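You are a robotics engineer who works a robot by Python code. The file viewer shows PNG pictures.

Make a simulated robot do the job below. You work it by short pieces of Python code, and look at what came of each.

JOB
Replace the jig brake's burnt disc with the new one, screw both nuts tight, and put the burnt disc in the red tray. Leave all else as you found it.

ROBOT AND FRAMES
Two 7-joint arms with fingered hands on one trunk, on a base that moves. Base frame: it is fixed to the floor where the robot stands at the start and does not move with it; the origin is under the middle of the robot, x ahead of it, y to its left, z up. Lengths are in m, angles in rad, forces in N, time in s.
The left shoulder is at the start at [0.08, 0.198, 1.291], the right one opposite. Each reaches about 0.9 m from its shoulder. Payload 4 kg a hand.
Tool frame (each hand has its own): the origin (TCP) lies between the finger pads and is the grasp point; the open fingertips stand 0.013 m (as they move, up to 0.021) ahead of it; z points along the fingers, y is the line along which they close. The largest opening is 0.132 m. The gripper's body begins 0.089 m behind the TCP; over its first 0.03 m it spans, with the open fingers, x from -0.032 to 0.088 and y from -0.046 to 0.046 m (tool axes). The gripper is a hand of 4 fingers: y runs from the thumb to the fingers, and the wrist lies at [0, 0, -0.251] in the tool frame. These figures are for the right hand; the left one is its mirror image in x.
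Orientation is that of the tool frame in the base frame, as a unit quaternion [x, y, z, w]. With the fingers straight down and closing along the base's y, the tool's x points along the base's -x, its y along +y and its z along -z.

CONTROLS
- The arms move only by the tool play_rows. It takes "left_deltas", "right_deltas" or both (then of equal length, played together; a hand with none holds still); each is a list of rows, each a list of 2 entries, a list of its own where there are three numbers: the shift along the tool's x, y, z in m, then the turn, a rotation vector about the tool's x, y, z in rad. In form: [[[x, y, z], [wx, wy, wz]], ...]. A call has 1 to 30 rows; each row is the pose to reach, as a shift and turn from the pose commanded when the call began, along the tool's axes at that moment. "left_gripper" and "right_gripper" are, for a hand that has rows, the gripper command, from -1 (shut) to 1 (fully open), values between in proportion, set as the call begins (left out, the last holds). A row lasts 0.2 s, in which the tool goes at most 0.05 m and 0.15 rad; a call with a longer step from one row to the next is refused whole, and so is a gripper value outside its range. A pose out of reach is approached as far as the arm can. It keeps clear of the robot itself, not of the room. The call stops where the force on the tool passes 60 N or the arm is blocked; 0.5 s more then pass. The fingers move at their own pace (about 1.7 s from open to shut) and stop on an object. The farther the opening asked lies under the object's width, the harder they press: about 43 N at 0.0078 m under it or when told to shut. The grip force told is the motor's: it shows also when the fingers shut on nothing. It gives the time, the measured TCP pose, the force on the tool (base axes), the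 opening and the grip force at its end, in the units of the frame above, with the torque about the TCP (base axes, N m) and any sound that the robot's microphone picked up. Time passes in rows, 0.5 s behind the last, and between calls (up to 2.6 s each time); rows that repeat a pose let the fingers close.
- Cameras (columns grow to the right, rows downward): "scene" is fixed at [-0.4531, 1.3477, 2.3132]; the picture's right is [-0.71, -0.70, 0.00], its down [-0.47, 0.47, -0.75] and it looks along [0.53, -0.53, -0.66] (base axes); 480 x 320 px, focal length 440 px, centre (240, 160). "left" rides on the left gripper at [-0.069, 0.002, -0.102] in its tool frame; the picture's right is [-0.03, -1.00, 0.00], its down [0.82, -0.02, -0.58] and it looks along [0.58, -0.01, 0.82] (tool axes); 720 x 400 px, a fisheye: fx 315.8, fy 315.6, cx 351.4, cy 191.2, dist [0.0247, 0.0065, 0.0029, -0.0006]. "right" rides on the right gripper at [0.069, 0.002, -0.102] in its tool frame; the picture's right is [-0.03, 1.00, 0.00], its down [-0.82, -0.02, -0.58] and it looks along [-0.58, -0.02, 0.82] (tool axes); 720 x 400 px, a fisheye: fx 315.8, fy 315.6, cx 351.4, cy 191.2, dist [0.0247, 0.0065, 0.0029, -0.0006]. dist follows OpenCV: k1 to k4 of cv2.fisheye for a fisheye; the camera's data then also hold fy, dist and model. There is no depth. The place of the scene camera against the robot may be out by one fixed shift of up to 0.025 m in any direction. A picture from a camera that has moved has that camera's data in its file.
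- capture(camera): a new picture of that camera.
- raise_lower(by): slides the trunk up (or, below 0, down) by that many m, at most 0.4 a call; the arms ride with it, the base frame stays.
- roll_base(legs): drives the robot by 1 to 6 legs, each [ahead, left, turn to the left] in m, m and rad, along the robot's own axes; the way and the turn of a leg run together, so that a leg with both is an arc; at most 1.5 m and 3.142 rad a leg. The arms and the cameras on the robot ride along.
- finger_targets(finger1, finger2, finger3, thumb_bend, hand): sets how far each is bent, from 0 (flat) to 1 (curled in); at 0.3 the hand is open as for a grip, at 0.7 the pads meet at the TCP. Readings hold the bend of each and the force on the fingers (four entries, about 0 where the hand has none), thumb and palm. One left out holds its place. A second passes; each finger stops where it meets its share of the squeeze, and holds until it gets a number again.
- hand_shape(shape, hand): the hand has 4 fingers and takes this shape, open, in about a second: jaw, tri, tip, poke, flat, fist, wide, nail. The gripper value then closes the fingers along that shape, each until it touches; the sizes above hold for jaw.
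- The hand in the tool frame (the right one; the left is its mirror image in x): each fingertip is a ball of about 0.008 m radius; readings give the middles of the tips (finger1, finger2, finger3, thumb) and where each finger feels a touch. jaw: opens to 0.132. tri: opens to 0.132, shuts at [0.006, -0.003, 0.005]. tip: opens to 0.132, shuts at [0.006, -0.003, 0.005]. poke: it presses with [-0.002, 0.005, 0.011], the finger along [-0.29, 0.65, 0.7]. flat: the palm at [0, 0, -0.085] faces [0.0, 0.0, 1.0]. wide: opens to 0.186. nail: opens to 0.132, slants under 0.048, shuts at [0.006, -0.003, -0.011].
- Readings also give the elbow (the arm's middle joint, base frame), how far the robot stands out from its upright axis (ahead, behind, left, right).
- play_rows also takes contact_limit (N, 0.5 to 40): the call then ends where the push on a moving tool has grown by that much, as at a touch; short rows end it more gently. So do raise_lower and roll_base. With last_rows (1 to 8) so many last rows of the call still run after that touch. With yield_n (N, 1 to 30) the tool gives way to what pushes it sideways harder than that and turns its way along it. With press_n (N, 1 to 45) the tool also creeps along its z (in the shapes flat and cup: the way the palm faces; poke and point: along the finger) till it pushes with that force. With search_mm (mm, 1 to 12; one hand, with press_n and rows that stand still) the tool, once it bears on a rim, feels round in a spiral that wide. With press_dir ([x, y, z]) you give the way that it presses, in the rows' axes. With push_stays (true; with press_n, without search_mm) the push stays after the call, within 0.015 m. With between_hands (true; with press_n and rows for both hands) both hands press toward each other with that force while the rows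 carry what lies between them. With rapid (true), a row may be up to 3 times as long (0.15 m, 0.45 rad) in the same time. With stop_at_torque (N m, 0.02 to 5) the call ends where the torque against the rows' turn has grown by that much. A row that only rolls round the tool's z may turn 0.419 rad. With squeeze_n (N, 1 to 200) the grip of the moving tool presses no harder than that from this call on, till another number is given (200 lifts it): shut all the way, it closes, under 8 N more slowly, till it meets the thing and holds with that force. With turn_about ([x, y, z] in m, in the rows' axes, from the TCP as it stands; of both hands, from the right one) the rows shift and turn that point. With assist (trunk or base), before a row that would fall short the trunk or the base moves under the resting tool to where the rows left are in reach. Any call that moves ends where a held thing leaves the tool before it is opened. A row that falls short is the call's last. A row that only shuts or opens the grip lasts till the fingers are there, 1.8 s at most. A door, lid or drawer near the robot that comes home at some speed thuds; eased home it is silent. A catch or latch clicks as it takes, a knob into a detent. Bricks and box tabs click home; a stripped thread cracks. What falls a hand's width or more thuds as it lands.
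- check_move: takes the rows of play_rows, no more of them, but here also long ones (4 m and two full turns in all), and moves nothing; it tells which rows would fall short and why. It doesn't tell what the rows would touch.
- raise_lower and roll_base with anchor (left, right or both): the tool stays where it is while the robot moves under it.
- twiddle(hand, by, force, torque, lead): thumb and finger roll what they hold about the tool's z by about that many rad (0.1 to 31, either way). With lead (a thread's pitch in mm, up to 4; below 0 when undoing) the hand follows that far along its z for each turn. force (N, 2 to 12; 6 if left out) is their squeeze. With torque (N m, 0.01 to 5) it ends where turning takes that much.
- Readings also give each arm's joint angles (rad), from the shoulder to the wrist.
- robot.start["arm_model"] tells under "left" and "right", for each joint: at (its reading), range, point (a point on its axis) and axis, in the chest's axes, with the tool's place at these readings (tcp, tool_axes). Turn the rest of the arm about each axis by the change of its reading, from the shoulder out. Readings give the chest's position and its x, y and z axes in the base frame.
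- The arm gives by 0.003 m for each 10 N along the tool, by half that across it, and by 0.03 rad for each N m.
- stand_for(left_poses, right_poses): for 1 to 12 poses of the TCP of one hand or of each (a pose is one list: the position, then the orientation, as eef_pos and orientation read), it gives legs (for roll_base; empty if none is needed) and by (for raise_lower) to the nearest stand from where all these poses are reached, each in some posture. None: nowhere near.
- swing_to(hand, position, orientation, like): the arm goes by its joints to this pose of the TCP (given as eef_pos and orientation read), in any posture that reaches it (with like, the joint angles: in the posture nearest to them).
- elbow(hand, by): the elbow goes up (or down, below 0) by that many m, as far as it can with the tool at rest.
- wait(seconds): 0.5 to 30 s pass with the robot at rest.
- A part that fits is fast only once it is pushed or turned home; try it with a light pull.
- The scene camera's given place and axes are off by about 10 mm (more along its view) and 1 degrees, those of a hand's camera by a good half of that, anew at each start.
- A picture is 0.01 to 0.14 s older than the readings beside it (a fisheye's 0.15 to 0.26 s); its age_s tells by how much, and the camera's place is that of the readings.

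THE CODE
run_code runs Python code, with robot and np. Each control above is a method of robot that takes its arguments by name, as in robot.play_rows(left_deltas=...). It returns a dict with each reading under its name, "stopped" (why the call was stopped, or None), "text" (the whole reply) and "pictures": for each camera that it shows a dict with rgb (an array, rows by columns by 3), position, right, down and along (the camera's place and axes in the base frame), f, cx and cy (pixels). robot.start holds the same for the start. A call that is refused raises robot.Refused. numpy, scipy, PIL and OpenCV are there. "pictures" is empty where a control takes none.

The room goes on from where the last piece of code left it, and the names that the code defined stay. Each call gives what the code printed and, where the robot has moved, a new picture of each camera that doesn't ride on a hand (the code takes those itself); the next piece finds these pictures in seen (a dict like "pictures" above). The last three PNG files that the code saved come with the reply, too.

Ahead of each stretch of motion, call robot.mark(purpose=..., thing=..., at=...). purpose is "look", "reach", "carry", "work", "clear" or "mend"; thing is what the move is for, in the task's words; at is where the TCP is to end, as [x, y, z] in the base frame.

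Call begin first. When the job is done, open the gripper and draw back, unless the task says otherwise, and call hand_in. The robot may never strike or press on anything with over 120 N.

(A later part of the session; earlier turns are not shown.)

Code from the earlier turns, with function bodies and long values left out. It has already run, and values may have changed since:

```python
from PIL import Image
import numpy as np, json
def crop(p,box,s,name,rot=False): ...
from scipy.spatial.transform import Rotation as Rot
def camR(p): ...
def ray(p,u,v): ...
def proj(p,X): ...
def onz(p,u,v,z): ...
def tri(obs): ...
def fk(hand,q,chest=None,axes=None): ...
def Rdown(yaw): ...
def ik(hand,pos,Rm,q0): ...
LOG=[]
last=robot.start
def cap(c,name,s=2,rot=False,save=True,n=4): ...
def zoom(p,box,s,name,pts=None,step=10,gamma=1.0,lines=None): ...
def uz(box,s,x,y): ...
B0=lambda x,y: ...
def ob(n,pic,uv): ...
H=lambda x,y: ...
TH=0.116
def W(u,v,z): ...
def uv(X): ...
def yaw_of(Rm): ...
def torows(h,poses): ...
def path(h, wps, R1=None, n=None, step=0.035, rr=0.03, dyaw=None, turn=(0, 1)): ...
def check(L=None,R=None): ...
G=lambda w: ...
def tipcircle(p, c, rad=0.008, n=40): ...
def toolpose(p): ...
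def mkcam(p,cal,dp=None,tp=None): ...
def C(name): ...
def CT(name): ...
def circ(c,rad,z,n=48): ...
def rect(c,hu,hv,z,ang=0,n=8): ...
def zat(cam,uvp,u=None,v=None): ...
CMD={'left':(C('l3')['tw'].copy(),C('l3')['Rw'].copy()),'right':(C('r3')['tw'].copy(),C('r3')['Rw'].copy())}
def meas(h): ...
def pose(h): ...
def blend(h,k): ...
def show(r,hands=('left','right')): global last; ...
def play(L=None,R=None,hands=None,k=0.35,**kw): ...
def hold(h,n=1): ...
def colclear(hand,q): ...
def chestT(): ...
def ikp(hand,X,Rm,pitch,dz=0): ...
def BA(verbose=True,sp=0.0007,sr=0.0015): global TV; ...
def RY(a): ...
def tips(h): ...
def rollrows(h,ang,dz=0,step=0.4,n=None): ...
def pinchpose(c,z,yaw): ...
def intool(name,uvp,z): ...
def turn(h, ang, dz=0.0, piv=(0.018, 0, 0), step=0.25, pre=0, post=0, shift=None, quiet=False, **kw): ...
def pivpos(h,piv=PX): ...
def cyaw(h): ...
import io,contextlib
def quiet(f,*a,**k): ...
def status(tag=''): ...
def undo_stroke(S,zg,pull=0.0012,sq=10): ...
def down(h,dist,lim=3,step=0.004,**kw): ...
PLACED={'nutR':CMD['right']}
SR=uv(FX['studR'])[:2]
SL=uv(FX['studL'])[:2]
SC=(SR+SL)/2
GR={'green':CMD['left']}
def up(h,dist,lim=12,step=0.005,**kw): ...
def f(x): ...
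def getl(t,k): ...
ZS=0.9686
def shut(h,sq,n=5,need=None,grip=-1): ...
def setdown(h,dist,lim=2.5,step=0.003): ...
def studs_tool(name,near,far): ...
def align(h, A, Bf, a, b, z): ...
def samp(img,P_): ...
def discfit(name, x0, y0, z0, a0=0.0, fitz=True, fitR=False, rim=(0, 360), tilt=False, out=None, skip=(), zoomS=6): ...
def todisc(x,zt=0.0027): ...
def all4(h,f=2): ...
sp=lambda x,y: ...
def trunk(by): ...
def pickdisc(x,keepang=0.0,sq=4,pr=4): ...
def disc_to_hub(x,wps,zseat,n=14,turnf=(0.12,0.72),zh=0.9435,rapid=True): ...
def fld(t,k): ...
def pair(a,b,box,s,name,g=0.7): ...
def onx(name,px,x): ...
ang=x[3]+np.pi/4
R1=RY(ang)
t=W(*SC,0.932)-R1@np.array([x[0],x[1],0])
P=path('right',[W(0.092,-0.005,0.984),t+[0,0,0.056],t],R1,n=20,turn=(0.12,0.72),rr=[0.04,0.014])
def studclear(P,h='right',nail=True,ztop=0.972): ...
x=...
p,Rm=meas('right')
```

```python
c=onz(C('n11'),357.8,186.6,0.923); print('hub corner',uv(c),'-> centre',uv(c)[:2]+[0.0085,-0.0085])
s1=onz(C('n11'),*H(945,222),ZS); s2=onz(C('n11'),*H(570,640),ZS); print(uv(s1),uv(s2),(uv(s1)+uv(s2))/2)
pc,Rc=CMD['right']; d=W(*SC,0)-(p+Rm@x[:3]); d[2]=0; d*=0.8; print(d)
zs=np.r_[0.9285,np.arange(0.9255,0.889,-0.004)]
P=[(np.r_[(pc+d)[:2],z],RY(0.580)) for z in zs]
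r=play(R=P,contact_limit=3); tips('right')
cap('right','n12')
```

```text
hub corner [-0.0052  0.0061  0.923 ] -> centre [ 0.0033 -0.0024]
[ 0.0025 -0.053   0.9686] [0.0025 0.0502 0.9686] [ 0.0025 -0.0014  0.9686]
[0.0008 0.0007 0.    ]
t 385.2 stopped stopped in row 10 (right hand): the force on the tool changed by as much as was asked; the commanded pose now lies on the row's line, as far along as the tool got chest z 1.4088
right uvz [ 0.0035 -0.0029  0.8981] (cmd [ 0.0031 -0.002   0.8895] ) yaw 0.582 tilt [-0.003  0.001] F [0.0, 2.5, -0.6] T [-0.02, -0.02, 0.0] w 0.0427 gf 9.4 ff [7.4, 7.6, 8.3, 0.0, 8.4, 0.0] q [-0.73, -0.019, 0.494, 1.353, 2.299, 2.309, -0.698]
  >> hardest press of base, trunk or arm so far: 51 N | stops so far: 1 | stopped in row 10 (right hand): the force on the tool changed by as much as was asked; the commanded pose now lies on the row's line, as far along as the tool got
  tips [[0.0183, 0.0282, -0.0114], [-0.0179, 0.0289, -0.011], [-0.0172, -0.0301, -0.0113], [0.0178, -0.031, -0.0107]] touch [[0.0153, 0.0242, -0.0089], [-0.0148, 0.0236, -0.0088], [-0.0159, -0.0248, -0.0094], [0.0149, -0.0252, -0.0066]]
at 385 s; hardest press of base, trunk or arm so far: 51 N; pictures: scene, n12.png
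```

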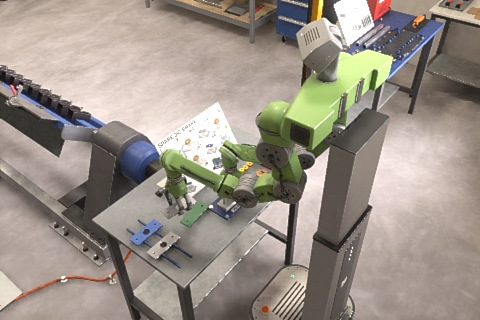

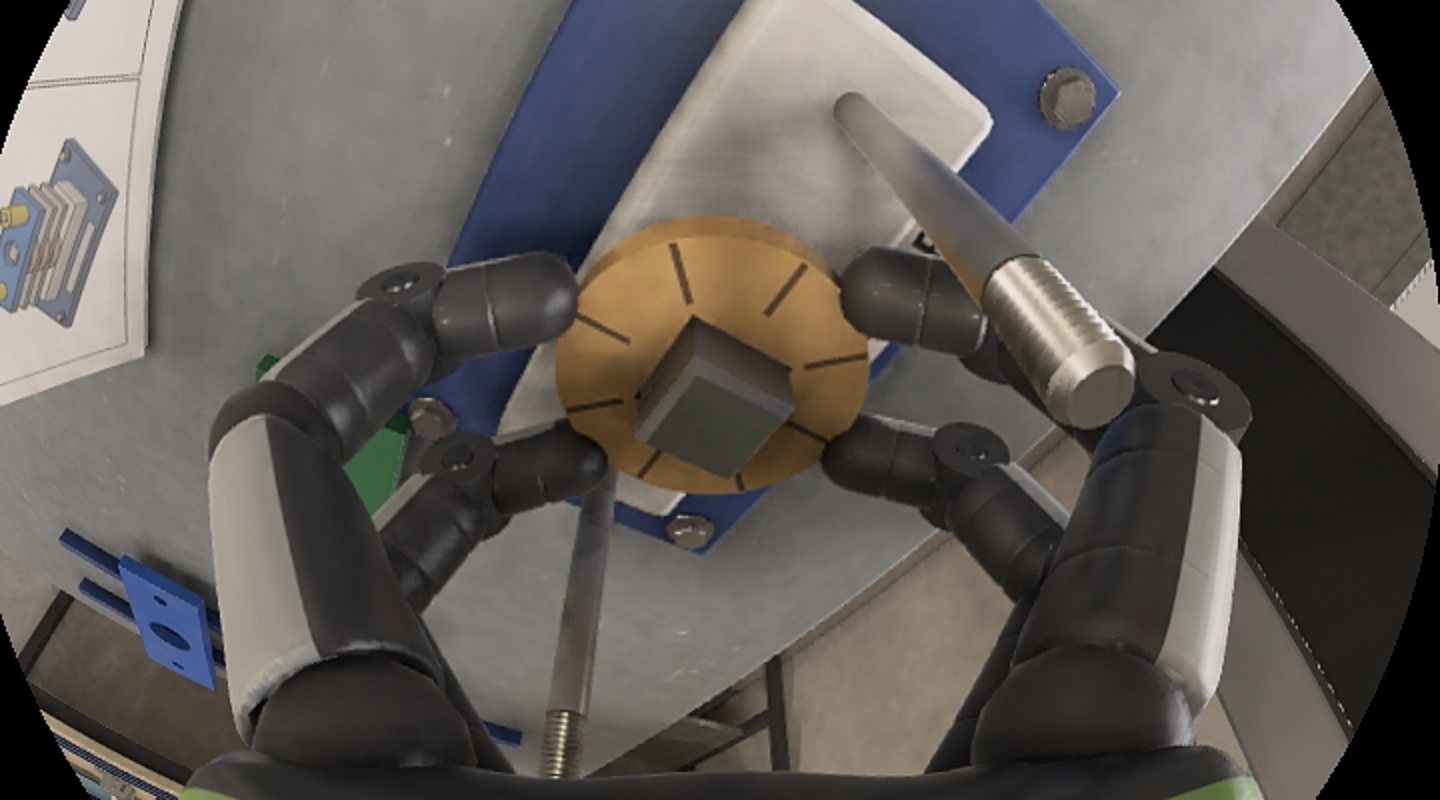

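```python
p,Rm=CMD['right']; t=p+(W(-0.0004,0.0008,0)-W(0,0,0)); t[2]=0.890
r=play(R=[(p+(t-p)*f,Rm) for f in (0.35,0.7,1.0)],contact_limit=5)
robot.mark(purpose='clear',thing='new disc',at=W(*SC,0.985).tolist())
r=play(R=hold('right',3),right_gripper=G(0.050),k=0); tips('right')
cap('right','n13')
x=discfit('n13',0,0,0.002,-0.206,tilt=True); p,Rm=meas('right'); print('disc',uv(p+Rm@x[:3]))
```

```text
t 386.3 stopped None chest z 1.41
right uvz [ 0.0021 -0.0015  0.8908] (cmd [ 0.0031 -0.0021  0.89  ] ) yaw 0.582 tilt [-0.003  0.001] F [-0.1, 0.4, 0.2] T [0.01, 0.0, 0.0] w 0.0427 gf 10.0 ff [8.3, 7.9, 8.0, 0.0, 8.2, 0.1] q [-0.731, -0.007, 0.469, 1.344, 2.323, 2.269, -0.67]
  >> hardest press of base, trunk or arm so far: 51 N | stops so far: 1
t 387.6 stopped None chest z 1.41
right uvz [ 0.0017 -0.0017  0.8905] (cmd [ 0.0028 -0.0019  0.8903] ) yaw 0.582 tilt [-0.003  0.001] F [0.6, 0.6, 0.1] T [0.04, 0.02, 0.01] w 0.0501 gf 0.1 ff [0.0, 0.0, 0.0, 0.0, 0.0, 0.0] q [-0.731, -0.009, 0.469, 1.346, 2.325, 2.269, -0.668]
  >> hardest press of base, trunk or arm so far: 51 N | stops so far: 1
  tips [[0.0184, 0.033, -0.0089], [-0.0187, 0.0316, -0.01], [-0.0181, -0.0334, -0.0091], [0.0172, -0.0333, -0.0091]] touch None
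disc n13 xyz [-0.001  -0.0006  0.0027] ang -0.1983 R 0.0290 tilt [-0.0008  0.0044] n 34 21 rms mm 0.08
disc [ 0.0016 -0.0005  0.8878]
at 388 s; hardest press of base, trunk or arm so far: 51 N; pictures: scene, n13.png
```

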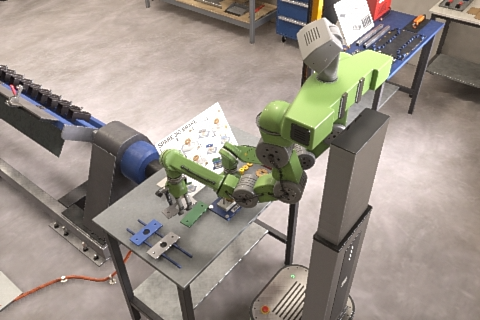

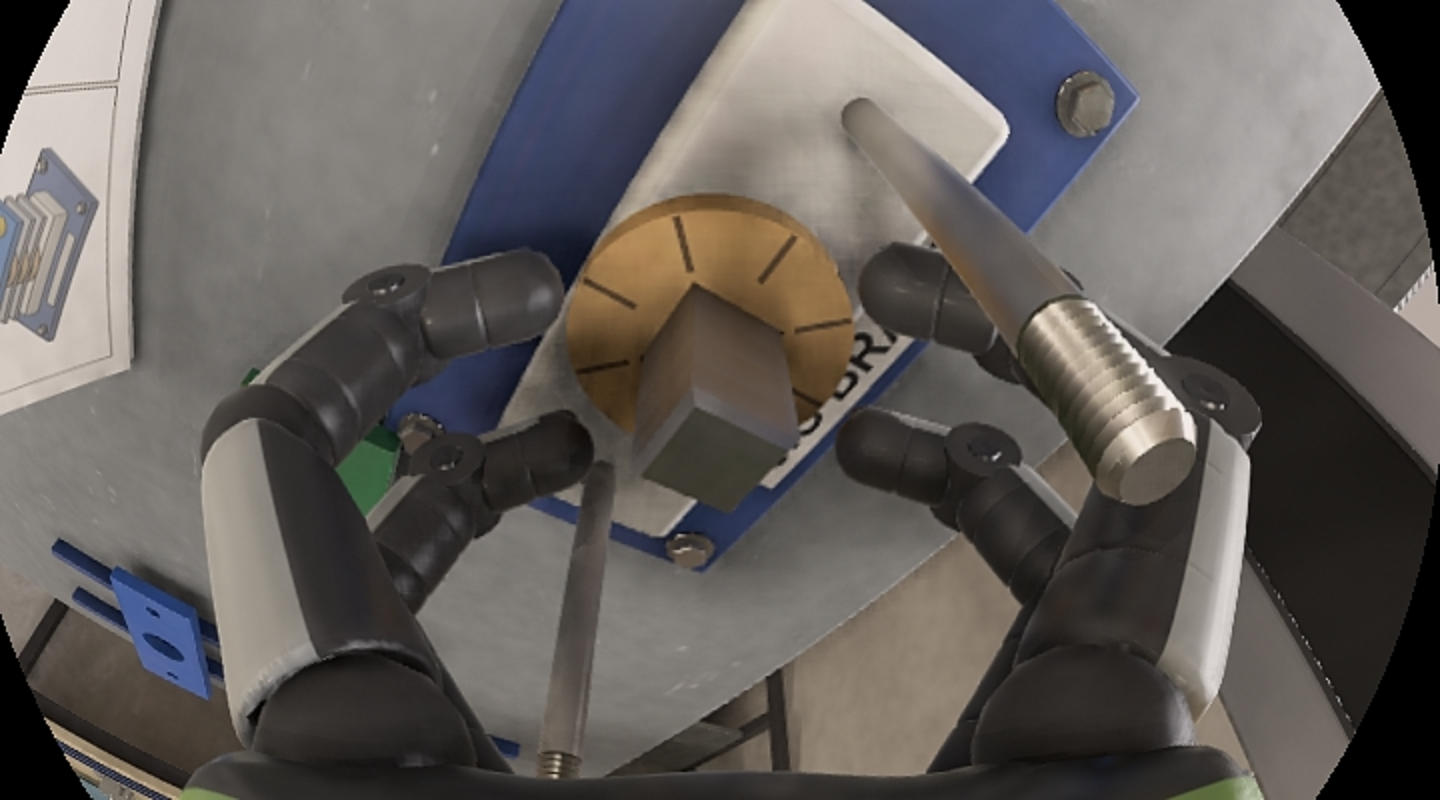

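```python
robot.mark(purpose='reach',thing='middle disc',at=W(0.005,-0.162,0.848).tolist())
p,Rm=CMD['right']; a=p.copy(); a[2]=0.992
P=path('right',[a,W(0.005,-0.162,0.992),W(0.005,-0.162,0.885)],RY(-0.02),n=20,turn=(0.3,0.75),rr=[0.018,0.05])
print(studclear(P))
r=play(R=P)
cap('right','d1')
x=discfit('d1',0,0,0.027,0.0,out='z1')
```

```text
[0.006 0.008 0.012 0.012 0.012 0.016 0.022 0.024 0.032 0.026 0.034 0.05  0.067 0.077 0.081 0.081 0.076 0.073 0.072 0.072]
t 392.2 stopped None chest z 1.4087
right uvz [ 0.0049 -0.1622  0.8855] (cmd [ 0.005 -0.162  0.885] ) yaw -0.020 tilt [0.001 0.004] F [0.0, 1.1, -0.1] T [-0.02, 0.01, 0.02] w 0.05 gf 0.0 ff [0.1, 0.0, 0.0, 0.0, 0.0, 0.0] q [-0.356, -0.25, 0.431, 1.67, 2.278, 2.342, -0.492]
  >> hardest press of base, trunk or arm so far: 51 N | stops so far: 1
disc d1 xyz [ 0.0005 -0.001   0.0279] ang 0.0035 R 0.0290 tilt [0. 0.] n 48 35 rms mm 0.07
at 392 s; hardest press of base, trunk or arm so far: 51 N; pictures: scene, d1.png, z1.png
```

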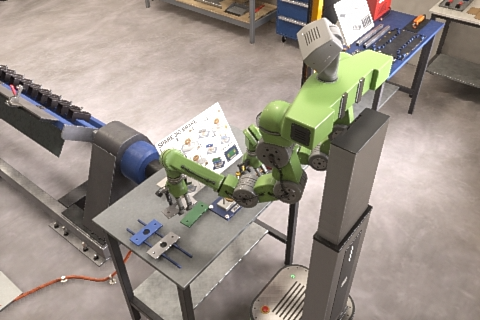

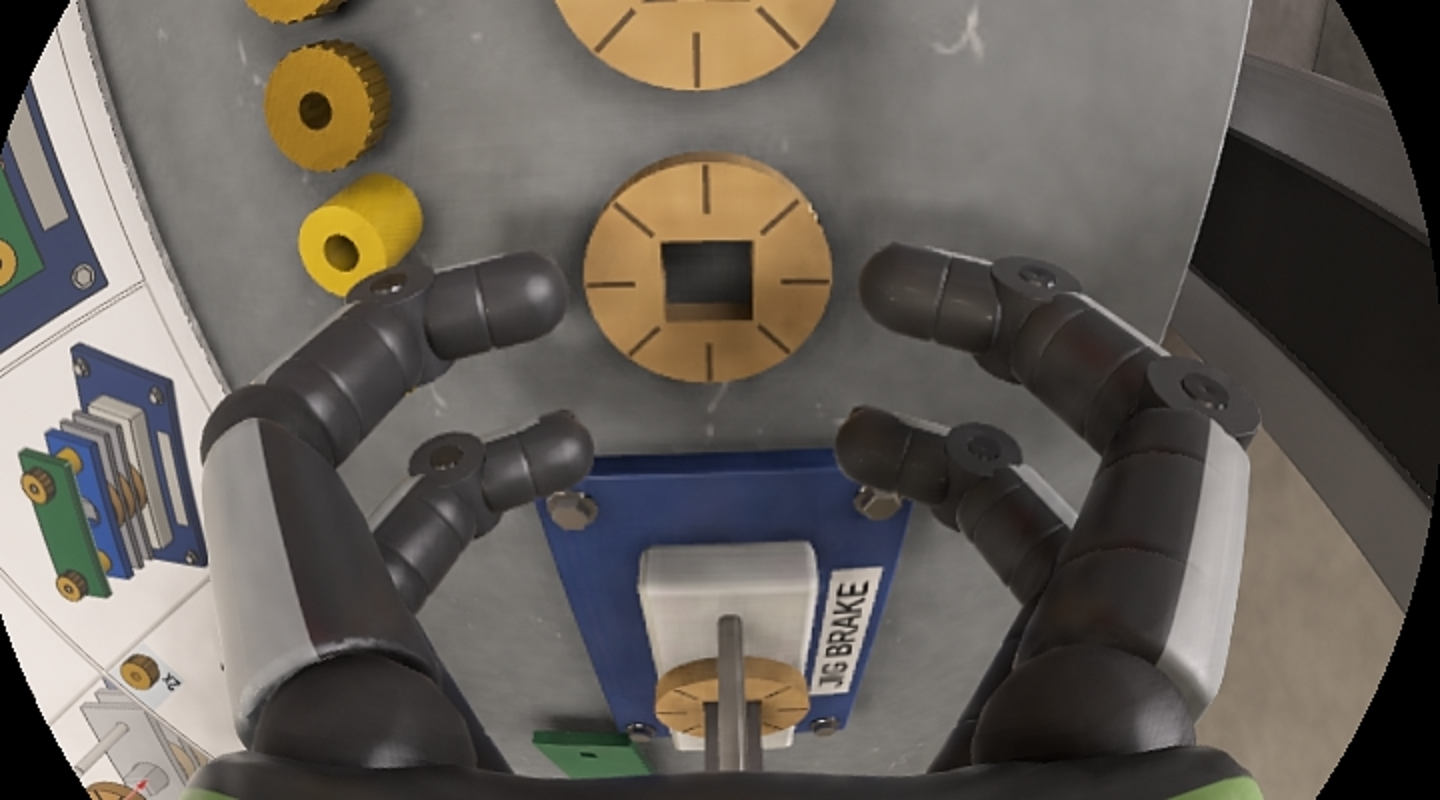

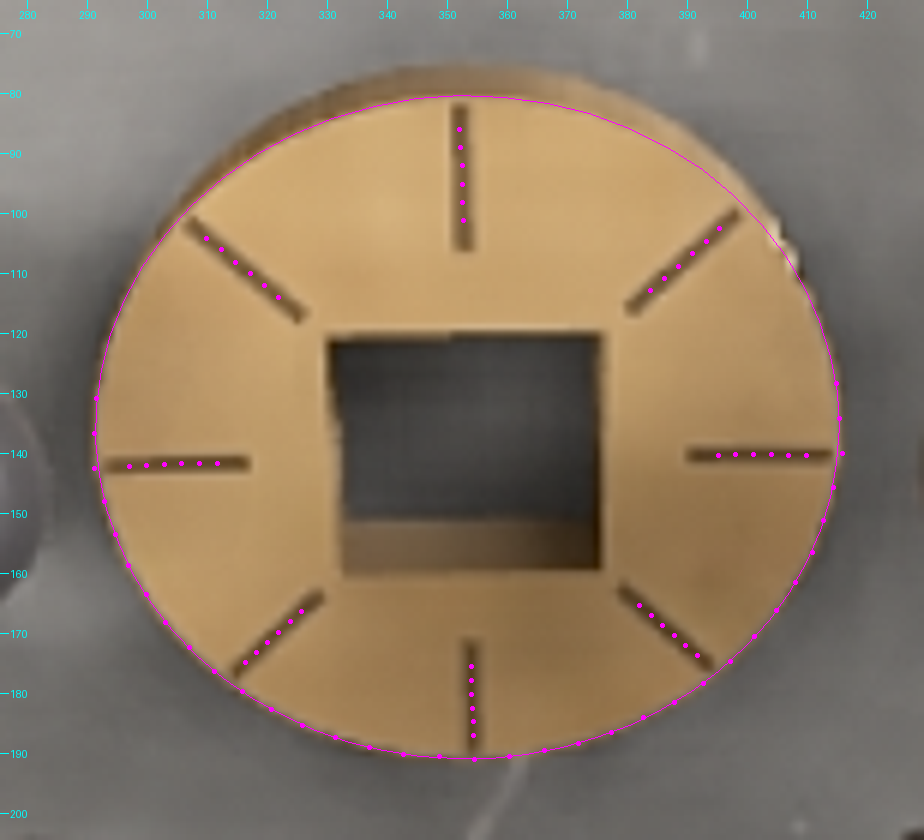

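```python
cap('left','l2',save=False,n=6)
def ring(name,c,r,n=48):
    a=np.linspace(0,2*np.pi,n); return proj(CT(name),np.array(c)+np.c_[r*np.cos(a),r*np.sin(a),0*a])
def holes_tool(name,near,far,span=0.104):
    from scipy.optimize import brentq
    z=brentq(lambda z:np.linalg.norm(intool(name,near,z)-intool(name,far,z))-span,-0.03,0.09)
    return intool(name,near,z),intool(name,far,z)
a,b=holes_tool('l2',(367.6,55.0),(360.0,268.7)); print(a,b)
def two(name,a,b,r=0.00465,out='z1',g=0.8,s=12,w=22):
    ims=[]
    for c in (a,b):
        q=proj(CT(name),c)[0]; box=(int(q[0]-w),int(q[1]-w),int(q[0]+w),int(q[1]+w))
        zoom(name,box,s,'tmpz',lines=[ring(name,c,r)],step=5,gamma=g); ims.append(Image.open('tmpz.png').copy())
    import os; os.remove('tmpz.png')
    o=Image.new('RGB',(ims[0].width*2,ims[0].height)); o.paste(ims[0],(0,0)); o.paste(ims[1],(ims[0].width,0)); o.save(out+'.png')
two('l2',a,b)
print(uv(GR['g2'][0]), yaw_of(GR['g2'][1])-TH-np.pi/2)
```

```text
[-0.0509  0.0002  0.0035] [ 0.0531 -0.0002  0.0035]
[ 0.0029 -0.0001  0.8954] 0.0051493585278861165
at 392 s; hardest press of base, trunk or arm so far: 51 N; pictures: z1.png
```

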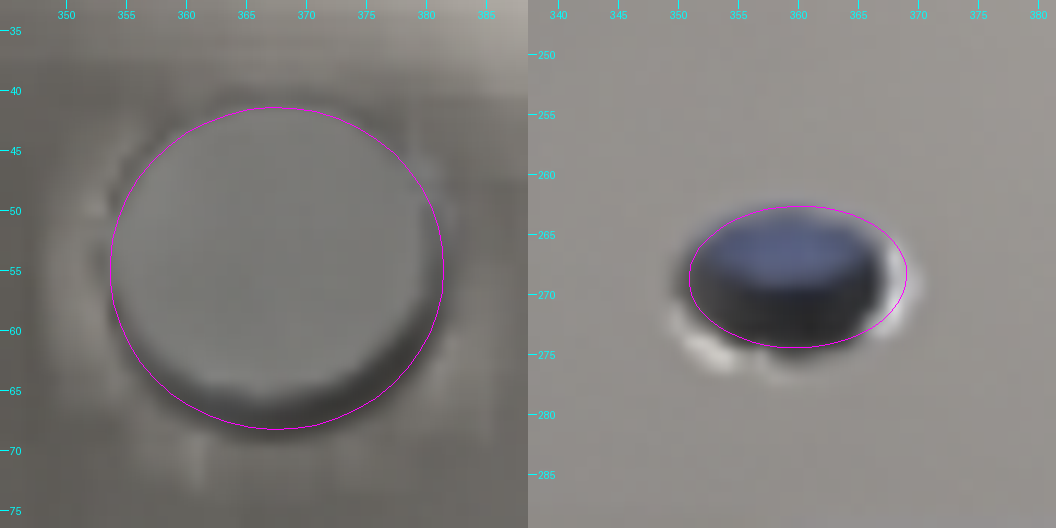

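```python
def plate_pose(a,b,z):
    # left TCP pose that puts hole a (camera side) on the left stud and b on the right one
    ang=np.arctan2(*(b-a)[[1,0]]); yaw=ang+np.arctan2(SR[0]-SL[0],SL[1]-SR[1]); Rm=RY(yaw)
    m=(a+b)/2; t=W(*SC,z)-Rm@np.r_[m[:2],0]
    print('plate pose',uv(t),'yaw %.4f'%yaw,'holes at',uv(t+Rm@a)[:2],uv(t+Rm@b)[:2]); return t,Rm
a=np.array([-0.0509,0.0001,0.0035]); b=np.array([0.0533,-0.0003,0.0035])
t,R1=plate_pose(a,b,0.986)
robot.mark(purpose='carry',thing='lower steel plate',at=W(*SC,0.8957).tolist())
P=path('left',[W(0.05,0.12,1.002),t+[0,0,0.013],t],R1,step=0.024,rr=[0.05,0.008],turn=(0.1,0.8))
r=play(L=P+[P[-1]])
cap('left','l3',n=6)
z=meas('left')[0][2]-ZS
for S in (SL,SR): print(proj(C('l3'),W(*S,ZS)))
two('l3',a,b)
```

```text
plate pose [ 0.0026 -0.0005  0.986 ] yaw -0.0015 holes at [0.0025 0.0504] [ 0.0028 -0.0538]
t 395.5 stopped None chest z 1.4097
left uvz [ 0.0035 -0.0009  0.9859] (cmd [ 0.0026 -0.0005  0.986 ] ) yaw -0.001 tilt [-0.005 -0.003] F [-0.4, -0.3, -2.2] T [-0.01, 0.05, 0.0] w 0.0489 gf 14.1 ff [12.2, 12.5, 13.1, 0.1, 11.8, 0.0] q [-0.367, -0.606, 1.234, 1.328, 2.112, 2.564, -0.667]
  >> hardest press of base, trunk or arm so far: 51 N | stops so far: 1
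[[365.1418  48.5278]]
[[358.7026 249.4494]]
at 396 s; hardest press of base, trunk or arm so far: 51 N; pictures: scene, l3.png, z1.png
```

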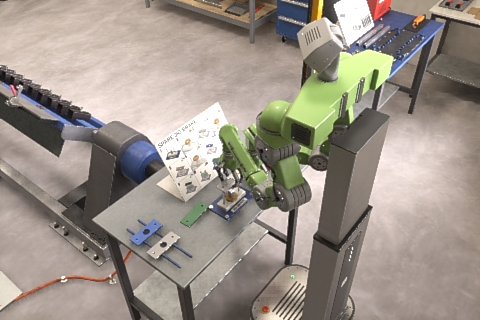

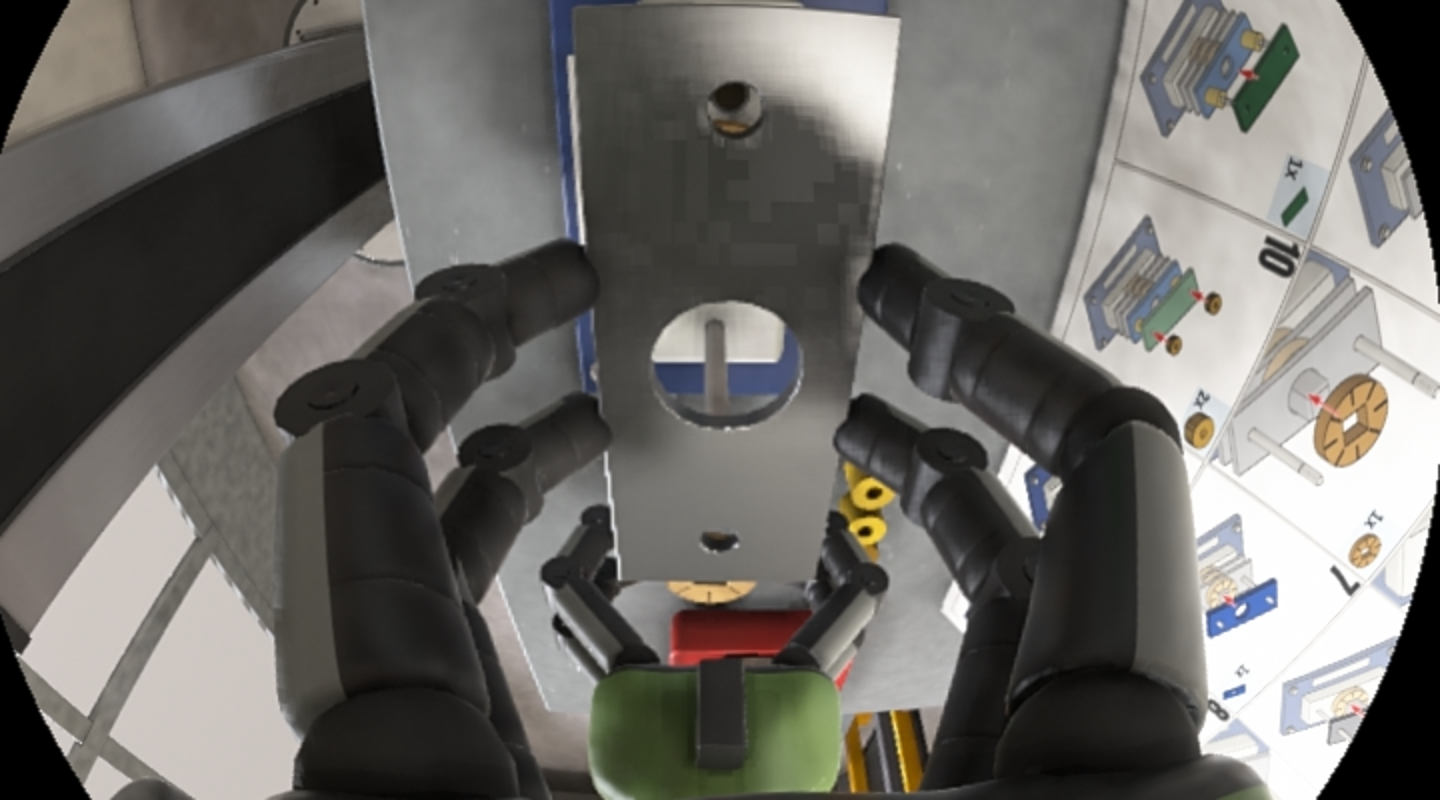

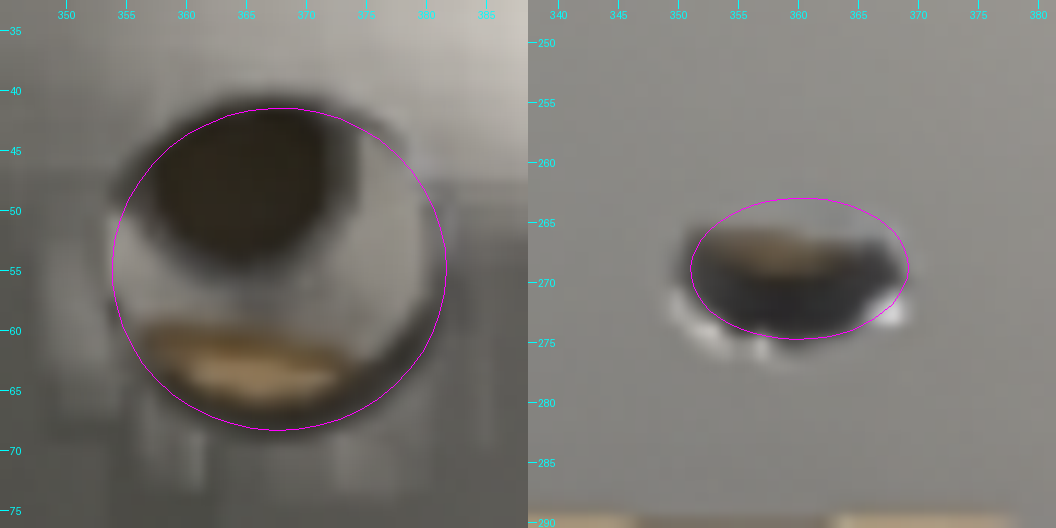

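```python
def lower(h,t,R1,z1,lim=6,first=0.003,step=0.005,corr=0.7):
    pm,Rm=meas(h); pc,Rc=CMD[h]
    xy=pc[:2]+(t[:2]-pm[:2])*corr+(pm[:2]-pc[:2])*0.3
    z0=pc[2]; zs=list(np.arange(z0-first,z1,-step))+[z1]
    r=quiet(play,**{h[0].upper():[(np.r_[xy,z],R1) for z in zs][:30]},contact_limit=lim)
    p,Rm=meas(h); print('lower',h,uv(p),'stopped' if r['stopped'] else 'through','F',r[h+'_force'],'T',r[h+'_ft_torque'],'ff',r[h+'_finger forces'])
    return r
r=lower('left',t+(W(-0.0002,0.0002,0)-W(0,0,0)),R1,0.892)
cap('left','l4')
```

```text
t 400.2 stopped stopped in row 20 (left hand): the force on the tool changed by as much as was asked; the commanded pose now lies on the row's line, as far along as the tool got chest z 1.4097
left uvz [0.0022 0.0002 0.8961] (cmd [ 0.0023 -0.0003  0.892 ] ) yaw -0.001 tilt [0.001 0.004] F [-0.2, 0.0, -0.4] T [0.03, -0.03, -0.01] w 0.0488 gf 13.2 ff [12.1, 11.9, 11.8, 0.1, 13.2, 0.0] q [-0.372, -0.483, 0.887, 1.377, 2.346, 2.224, -0.421]
  >> hardest press of base, trunk or arm so far: 51 N | stops so far: 1 | stopped in row 20 (left hand): the force on the tool changed by as much as was asked; the commanded pose now lies on the row's line, as far along as the tool got

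lower left [0.0022 0.0002 0.8961] stopped F [-0.2, 0.0, -0.4] T [0.03, -0.03, -0.01] ff [12.1, 11.9, 11.8, 0.1, 13.2, 0.0]
at 400 s; hardest press of base, trunk or arm so far: 51 N; pictures: scene, l4.png
```

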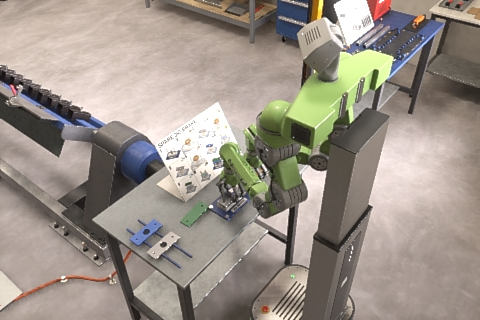

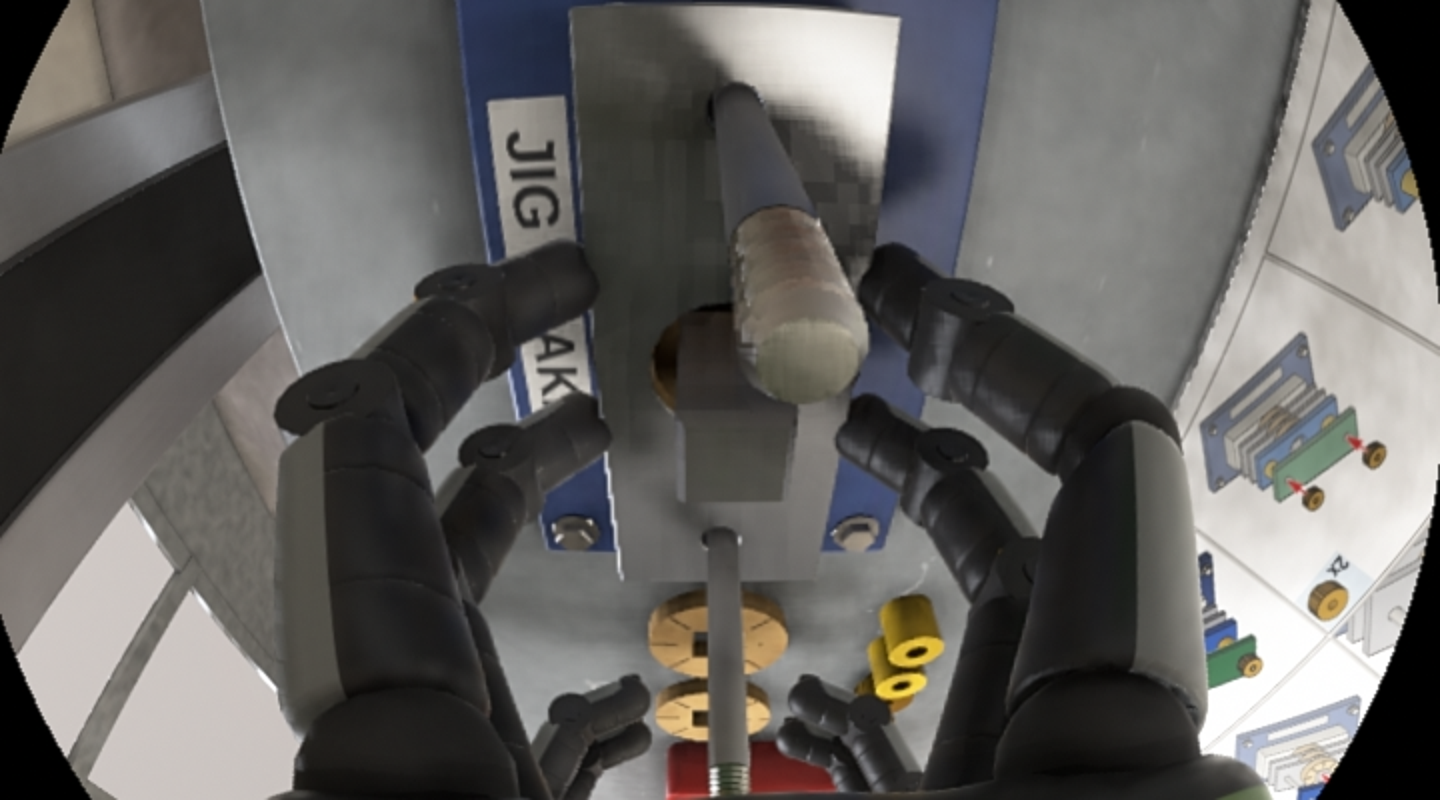

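```python
for k in ('g1','blue'): print(k,uv(PLACED[k][0]),(yaw_of(PLACED[k][1])-TH-np.pi/2+np.pi)%(2*np.pi)-np.pi)
for t_ in LOG:
    q=eval(fld(t_,'left_joint angles')); p=uv(np.array(eval(fld(t_,'left_eef_pos'))))
    key=tuple(np.round(p,2))
    if key!=globals().get('_k'): print(fld(t_,'time'),p,q,round(float(colclear('left',q)),3))
    _k=key
```

```text
g1 [0.0613 0.3675 0.8659] 0.003559357589108192
blue [0.165  0.3678 0.8665] 0.0029313067043603702
16.7 [0.0094 0.2439 1.0075] [0.38, -0.768, 1.681, 1.035, 2.131, 2.527, -0.986] 0.001
18.7 [0.0746 0.2493 1.0246] [0.333, -0.394, 1.609, 0.756, 2.084, 2.588, -1.592] 0.051
29.0 [0.0747 0.2493 1.0251] [0.333, -0.394, 1.611, 0.756, 2.084, 2.588, -1.592] 0.051
29.7 [0.0752 0.2507 1.0253] [0.333, -0.394, 1.609, 0.756, 2.084, 2.588, -1.592] 0.051
30.9 [0.0752 0.2505 1.0244] [0.333, -0.394, 1.611, 0.756, 2.084, 2.588, -1.592] 0.051
55.0 [0.0749 0.249  1.024 ] [0.333, -0.398, 1.646, 0.724, 2.082, 2.59, -1.592] 0.05
60.0 [0.0755 0.2492 1.0237] [0.333, -0.403, 1.637, 0.728, 2.101, 2.567, -1.573] 0.049
134.9 [0.0762 0.2502 1.0251] [0.333, -0.401, 1.637, 0.733, 2.087, 2.583, -1.587] 0.05
152.3 [0.0762 0.2502 1.025 ] [0.333, -0.407, 1.644, 0.724, 2.1, 2.569, -1.574] 0.049
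168.2 [0.0761 0.2502 1.0251] [0.333, -0.403, 1.613, 0.747, 2.108, 2.557, -1.566] 0.049
182.1 [ 0.0021 -0.0024  1.0002] [-0.372, -0.684, 1.468, 1.251, 1.943, 2.754, -0.827] 0.103
186.4 [ 0.0012 -0.0034  0.9559] [-0.374, -0.649, 1.311, 1.281, 2.136, 2.524, -0.632] 0.103
190.1 [ 0.0032 -0.0026  0.9918] [-0.374, -0.7, 1.473, 1.222, 2.042, 2.641, -0.726] 0.103
192.6 [0.081  0.1719 0.9863] [0.145, -0.428, 1.433, 0.929, 2.152, 2.513, -1.143] 0.049
196.2 [0.0749 0.2488 1.0249] [0.335, -0.377, 1.532, 0.827, 2.065, 2.62, -1.616] 0.053
206.0 [0.0752 0.2486 1.0248] [0.335, -0.377, 1.534, 0.827, 2.063, 2.62, -1.616] 0.053
210.8 [0.0749 0.2486 1.025 ] [0.333, -0.372, 1.503, 0.855, 2.058, 2.627, -1.621] 0.054
214.3 [0.0751 0.2491 1.0248] [0.333, -0.37, 1.503, 0.855, 2.058, 2.627, -1.621] 0.054
217.2 [0.0749 0.249  1.0248] [0.333, -0.37, 1.503, 0.855, 2.058, 2.627, -1.621] 0.054
221.9 [0.0753 0.2487 1.0248] [0.335, -0.37, 1.503, 0.853, 2.058, 2.627, -1.621] 0.054
225.7 [0.075  0.2485 1.0249] [0.335, -0.36, 1.468, 0.88, 2.054, 2.632, -1.625] 0.056
228.9 [ 0.0035 -0.0027  0.9603] [-0.375, -0.517, 1.075, 1.443, 2.014, 2.672, -0.757] 0.103
230.4 [ 0.0031 -0.0015  0.9227] [-0.37, -0.482, 0.946, 1.459, 2.162, 2.491, -0.604] 0.103
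235.9 [ 0.002  -0.0008  0.9953] [-0.368, -0.621, 1.318, 1.323, 1.974, 2.719, -0.796] 0.102
241.4 [0.1645 0.369  0.8812] [0.492, 0.407, 0.546, 0.63, 2.517, 1.925, -1.112] 0.189
243.2 [0.1654 0.3673 0.8663] [0.489, 0.428, 0.496, 0.618, 2.545, 1.869, -1.08] 0.192
245.8 [0.1643 0.3669 0.8911] [0.489, 0.391, 0.574, 0.642, 2.499, 1.963, -1.127] 0.186
248.9 [0.075  0.2493 1.0256] [0.333, -0.363, 1.44, 0.915, 2.058, 2.621, -1.616] 0.056
251.9 [0.0758 0.2488 1.0253] [0.333, -0.365, 1.44, 0.913, 2.058, 2.621, -1.618] 0.055
265.2 [ 0.0041 -0.0025  0.9443] [-0.375, -0.578, 1.14, 1.335, 2.199, 2.436, -0.567] 0.103
266.6 [ 0.0016 -0.0026  0.9095] [-0.374, -0.536, 1.005, 1.361, 2.297, 2.304, -0.464] 0.103
272.3 [ 0.0027 -0.0035  0.9937] [-0.375, -0.654, 1.347, 1.293, 2.063, 2.616, -0.7] 0.103
277.3 [0.0604 0.3688 0.8741] [0.602, -0.084, 0.895, 0.84, 2.47, 2.016, -1.269] 0.111
284.5 [0.0725 0.2479 1.0265] [0.335, -0.375, 1.45, 0.888, 2.096, 2.583, -1.588] 0.054
294.6 [0.075  0.2473 1.0255] [0.335, -0.374, 1.45, 0.887, 2.096, 2.583, -1.588] 0.054
296.7 [0.0739 0.2467 1.0252] [0.335, -0.374, 1.45, 0.887, 2.096, 2.583, -1.588] 0.054
300.5 [ 0.0005 -0.0027  0.9459] [-0.374, -0.485, 0.962, 1.466, 2.136, 2.529, -0.637] 0.103
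302.2 [ 0.0022 -0.0016  0.8963] [-0.367, -0.412, 0.768, 1.478, 2.286, 2.325, -0.485] 0.102
308.5 [ 0.0016 -0.0002  0.9949] [-0.367, -0.576, 1.211, 1.381, 1.976, 2.723, -0.798] 0.102
312.6 [0.07   0.2491 0.9899] [0.34, -0.374, 1.299, 0.991, 2.19, 2.463, -1.494] 0.054
339.3 [0.07   0.2482 0.9221] [0.342, -0.382, 1.307, 0.993, 2.189, 2.464, -1.496] 0.053
347.4 [0.0693 0.2472 0.9909] [0.342, -0.38, 1.306, 0.993, 2.19, 2.464, -1.496] 0.053
395.5 [ 0.0036 -0.0017  0.9861] [-0.367, -0.606, 1.234, 1.328, 2.112, 2.564, -0.667] 0.102
400.2 [ 0.0026 -0.0002  0.8967] [-0.372, -0.483, 0.887, 1.377, 2.346, 2.224, -0.421] 0.103
at 400 s; hardest press of base, trunk or arm so far: 51 N; pictures: none, as the robot has not moved
```

```python
def colpath(P,h='left',ev=3):
    q=last[h+'_joint angles']; pitch=q[1]+q[2]+q[3]-np.pi/2
    return [round(float(colclear(h,ikp(h,p,Rm,pitch)[0])),3) for p,Rm in P[::ev]]
robot.mark(purpose='clear',thing='lower steel plate',at=W(0.0613,0.3675,0.905).tolist())
p,Rm=CMD['left']; a_=p.copy(); a_[2]=0.94
PL=hold('left',3)+path('left',[a_,W(0.005,0.088,0.945),W(0.062,0.16,0.945),W(0.0613,0.3675,0.925),W(0.0613,0.3675,0.900)],RY(0.0035),step=0.032,rr=[0.025,0.025,0.04,0.02])
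print(len(PL),colpath(PL)); print(studclear(PL,nail=False))
xd=discfit('d1',0,0,0.027,0.0)
def over_disc(x,z=0.861):
    p,Rm=meas('right'); pc,Rc=CMD['right']
    t=pc+Rm@np.array([x[0]+0.0004,x[1],0])+(p-pc)*0.5; t[2]=z
    return t,Rc@Rot.from_rotvec([0,0,x[3]]).as_matrix()
t,R1=over_disc(xd)
PR=hold('right',len(PL)-8)+path('right',[t],R1,n=7)+[(t,R1)]
check(L=PL,R=PR)
```

```text
21 [0.102, 0.102, 0.094, 0.06, 0.043, 0.077, 0.126]
[0.026 0.026 0.026 0.028 0.031 0.028 0.017 0.017 0.018 0.034 0.055 0.082 0.113 0.143 0.174 0.205 0.235 0.262 0.277 0.279 0.279]
disc d1 xyz [ 0.0005 -0.001   0.0279] ang 0.0035 R 0.0290 tilt [0. 0.] n 48 35 rms mm 0.07
every row is in reach
left fingertips at the last pose, as now bent (base frame): [[0.561, 0.787, 0.893], [0.566, 0.751, 0.893], [0.629, 0.759, 0.893], [0.625, 0.795, 0.893]]
right fingertips at the last pose, as now bent (base frame): [[0.57, 0.219, 0.87], [0.567, 0.254, 0.871], [0.632, 0.261, 0.87], [0.635, 0.225, 0.87]]
at 400 s; hardest press of base, trunk or arm so far: 51 N; pictures: scene
```

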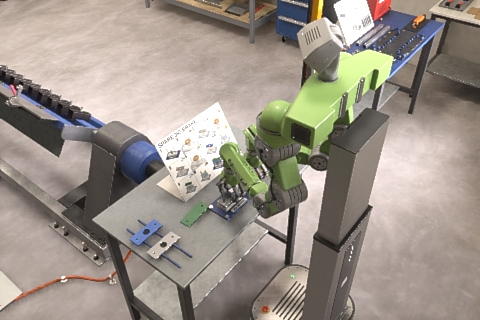

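```python
r=play(L=PL,R=PR,left_gripper=G(0.072),right_gripper=G(0.047)); tips('right')
cap('right','d2'); x=discfit('d2',0,0,0.0035,0.0)
cap('left','l5')
```

```text
t 405.9 stopped None chest z 1.4092
left uvz [0.0609 0.3686 0.8974] (cmd [0.0613 0.3675 0.9   ] ) yaw -0.001 tilt [0.001 0.001] F [0.7, 0.1, -0.8] T [0.0, -0.01, -0.01] w 0.0706 gf 0.0 ff [0.0, 0.0, 0.1, 0.0, 0.0, 0.0] q [0.602, -0.065, 0.85, 0.908, 2.433, 2.086, -1.311]
right uvz [ 0.0049 -0.1638  0.8612] (cmd [ 0.0057 -0.1633  0.861 ] ) yaw -0.020 tilt [0.002 0.003] F [0.9, -0.8, -0.5] T [0.01, -0.02, -0.06] w 0.0478 gf 0.1 ff [0.0, 0.1, 0.1, 0.1, 0.0, 0.1] q [-0.353, -0.215, 0.346, 1.655, 2.353, 2.227, -0.421]
  >> hardest press of base, trunk or arm so far: 51 N | stops so far: 1
  tips [[0.0186, 0.0309, -0.0106], [-0.0186, 0.0311, -0.0113], [-0.0174, -0.0311, -0.0101], [0.018, -0.031, -0.011]] touch None
disc d2 xyz [-0.0014 -0.0004  0.0029] ang 0.0036 R 0.0290 tilt [0. 0.] n 48 35 rms mm 0.08
at 406 s; hardest press of base, trunk or arm so far: 51 N; pictures: scene, d2.png, l5.png
```

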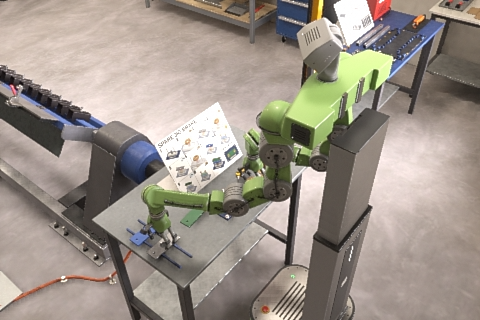

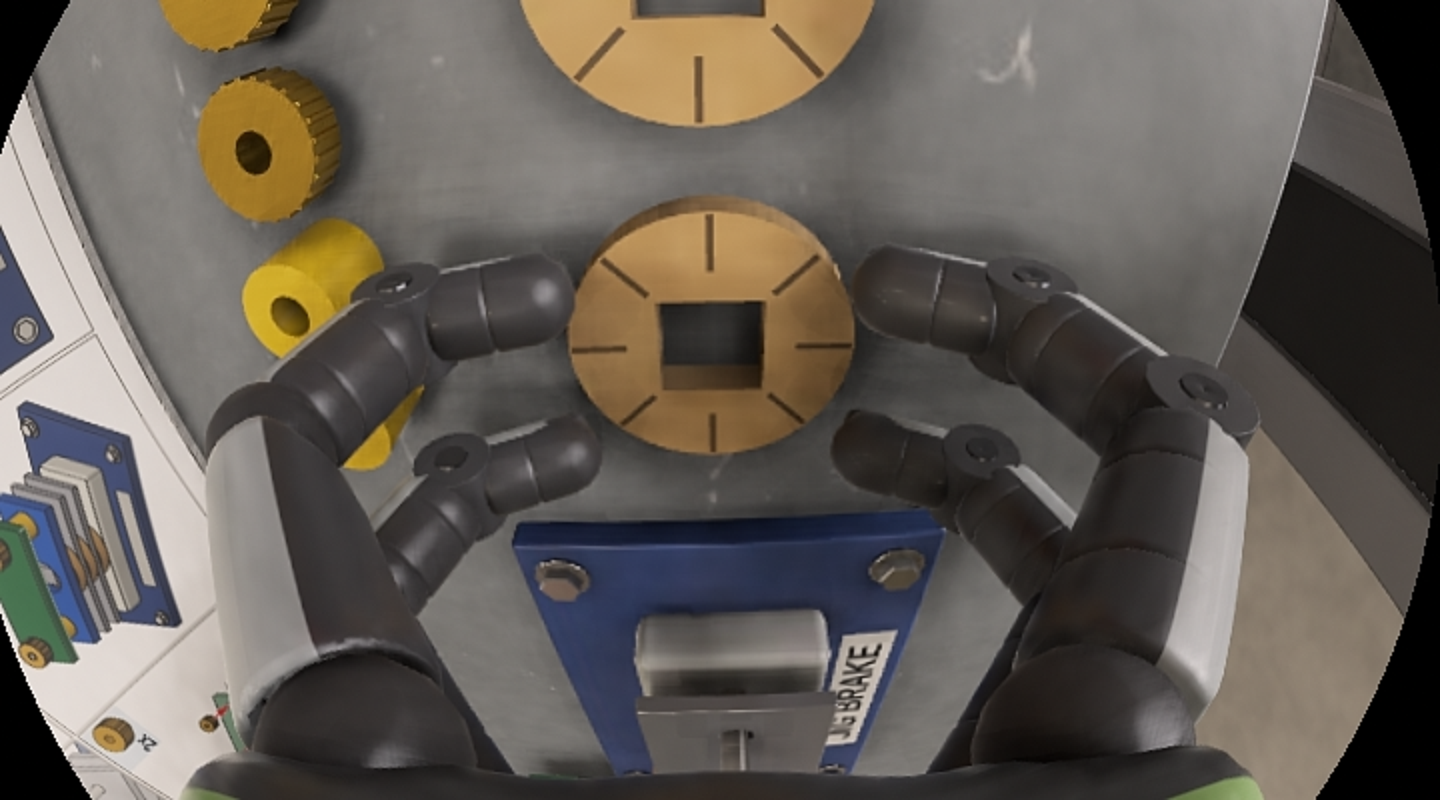

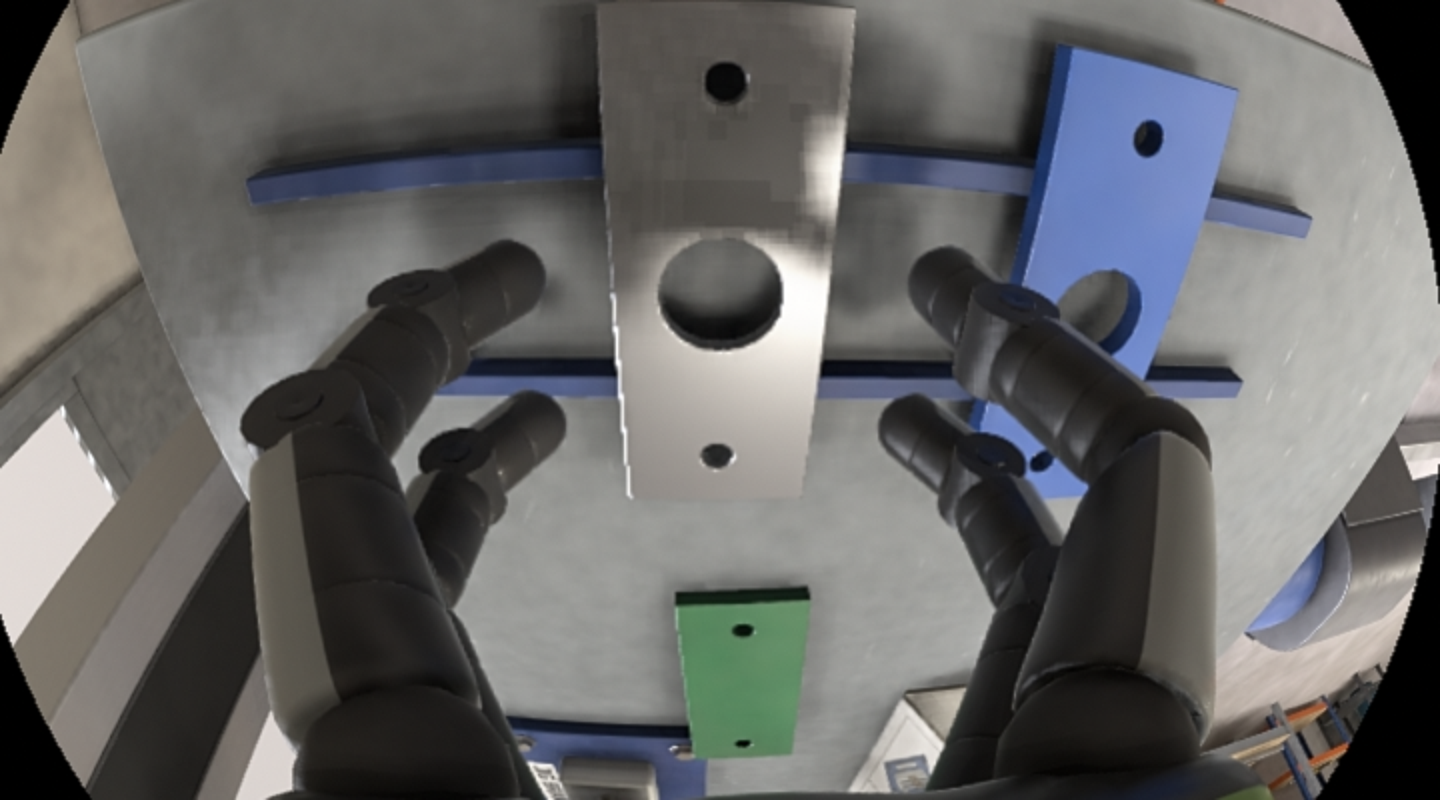

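```python
def nailpick(x,name):
    pc,Rc=CMD['right']; pm,_=meas('right')
    t=pc+Rc@np.array([x[0]+0.0004,x[1],0])*0.9+(pm-pc)*0.3
    zs=np.arange(pc[2]-0.002,0.842,-0.003)
    with contextlib.redirect_stdout(io.StringIO()): r=play(R=[(np.r_[t[:2],z],Rc) for z in zs],contact_limit=5)
    print('down',uv(CMD['right'][0]),r['stopped'] is not None,r['right_finger forces'],r['right_force']); tips('right')
    if CMD['right'][0][2]>0.8492: return None
    r=quiet(play,R=hold('right',5),right_gripper=G(0.036),squeeze_n=10,press_n=4)
    print('shut',uv(CMD['right'][0]),'w',r['right_grip_width'],'ff',r['right_finger forces'],'F',r.get('right_mean force')); tips('right')
    cap('right',name); return discfit(name,0,0,-0.0105,x[3],tilt=True)
robot.mark(purpose='reach',thing='middle disc',at=W(0.005,-0.163,0.847).tolist())
x=nailpick(x,'d3')
```

```text
down [ 0.0058 -0.1618  0.8472] True [1.2, 0.2, 0.1, 0.0, 0.1, 0.0] [0.8, 0.4, 1.3]
  tips [[0.0171, 0.0323, -0.0109], [-0.0183, 0.032, -0.011], [-0.0174, -0.0311, -0.0101], [0.0184, -0.0314, -0.0103]] touch [[0.0201, 0.0278, -0.0027], None, None, None]
shut [ 0.0051 -0.1616  0.8472] w 0.0431 ff [8.6, 10.0, 7.6, 0.0, 9.2, 0.0] F [-0.13, -0.34, 3.37]
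  tips [[0.0172, 0.0294, -0.0113], [-0.0185, 0.0299, -0.0113], [-0.0176, -0.0296, -0.011], [0.0179, -0.0302, -0.0114]] touch [[0.015, 0.0243, -0.0072], [-0.0142, 0.0251, -0.0062], [-0.0138, -0.0238, -0.007], [0.0146, -0.0238, -0.0048]]
disc d3 xyz [-0.0007  0.0006 -0.0109] ang 0.0034 R 0.0290 tilt [-0.0047  0.0046] n 48 34 rms mm 0.25
at 409 s; hardest press of base, trunk or arm so far: 51 N; pictures: scene, d3.png
```

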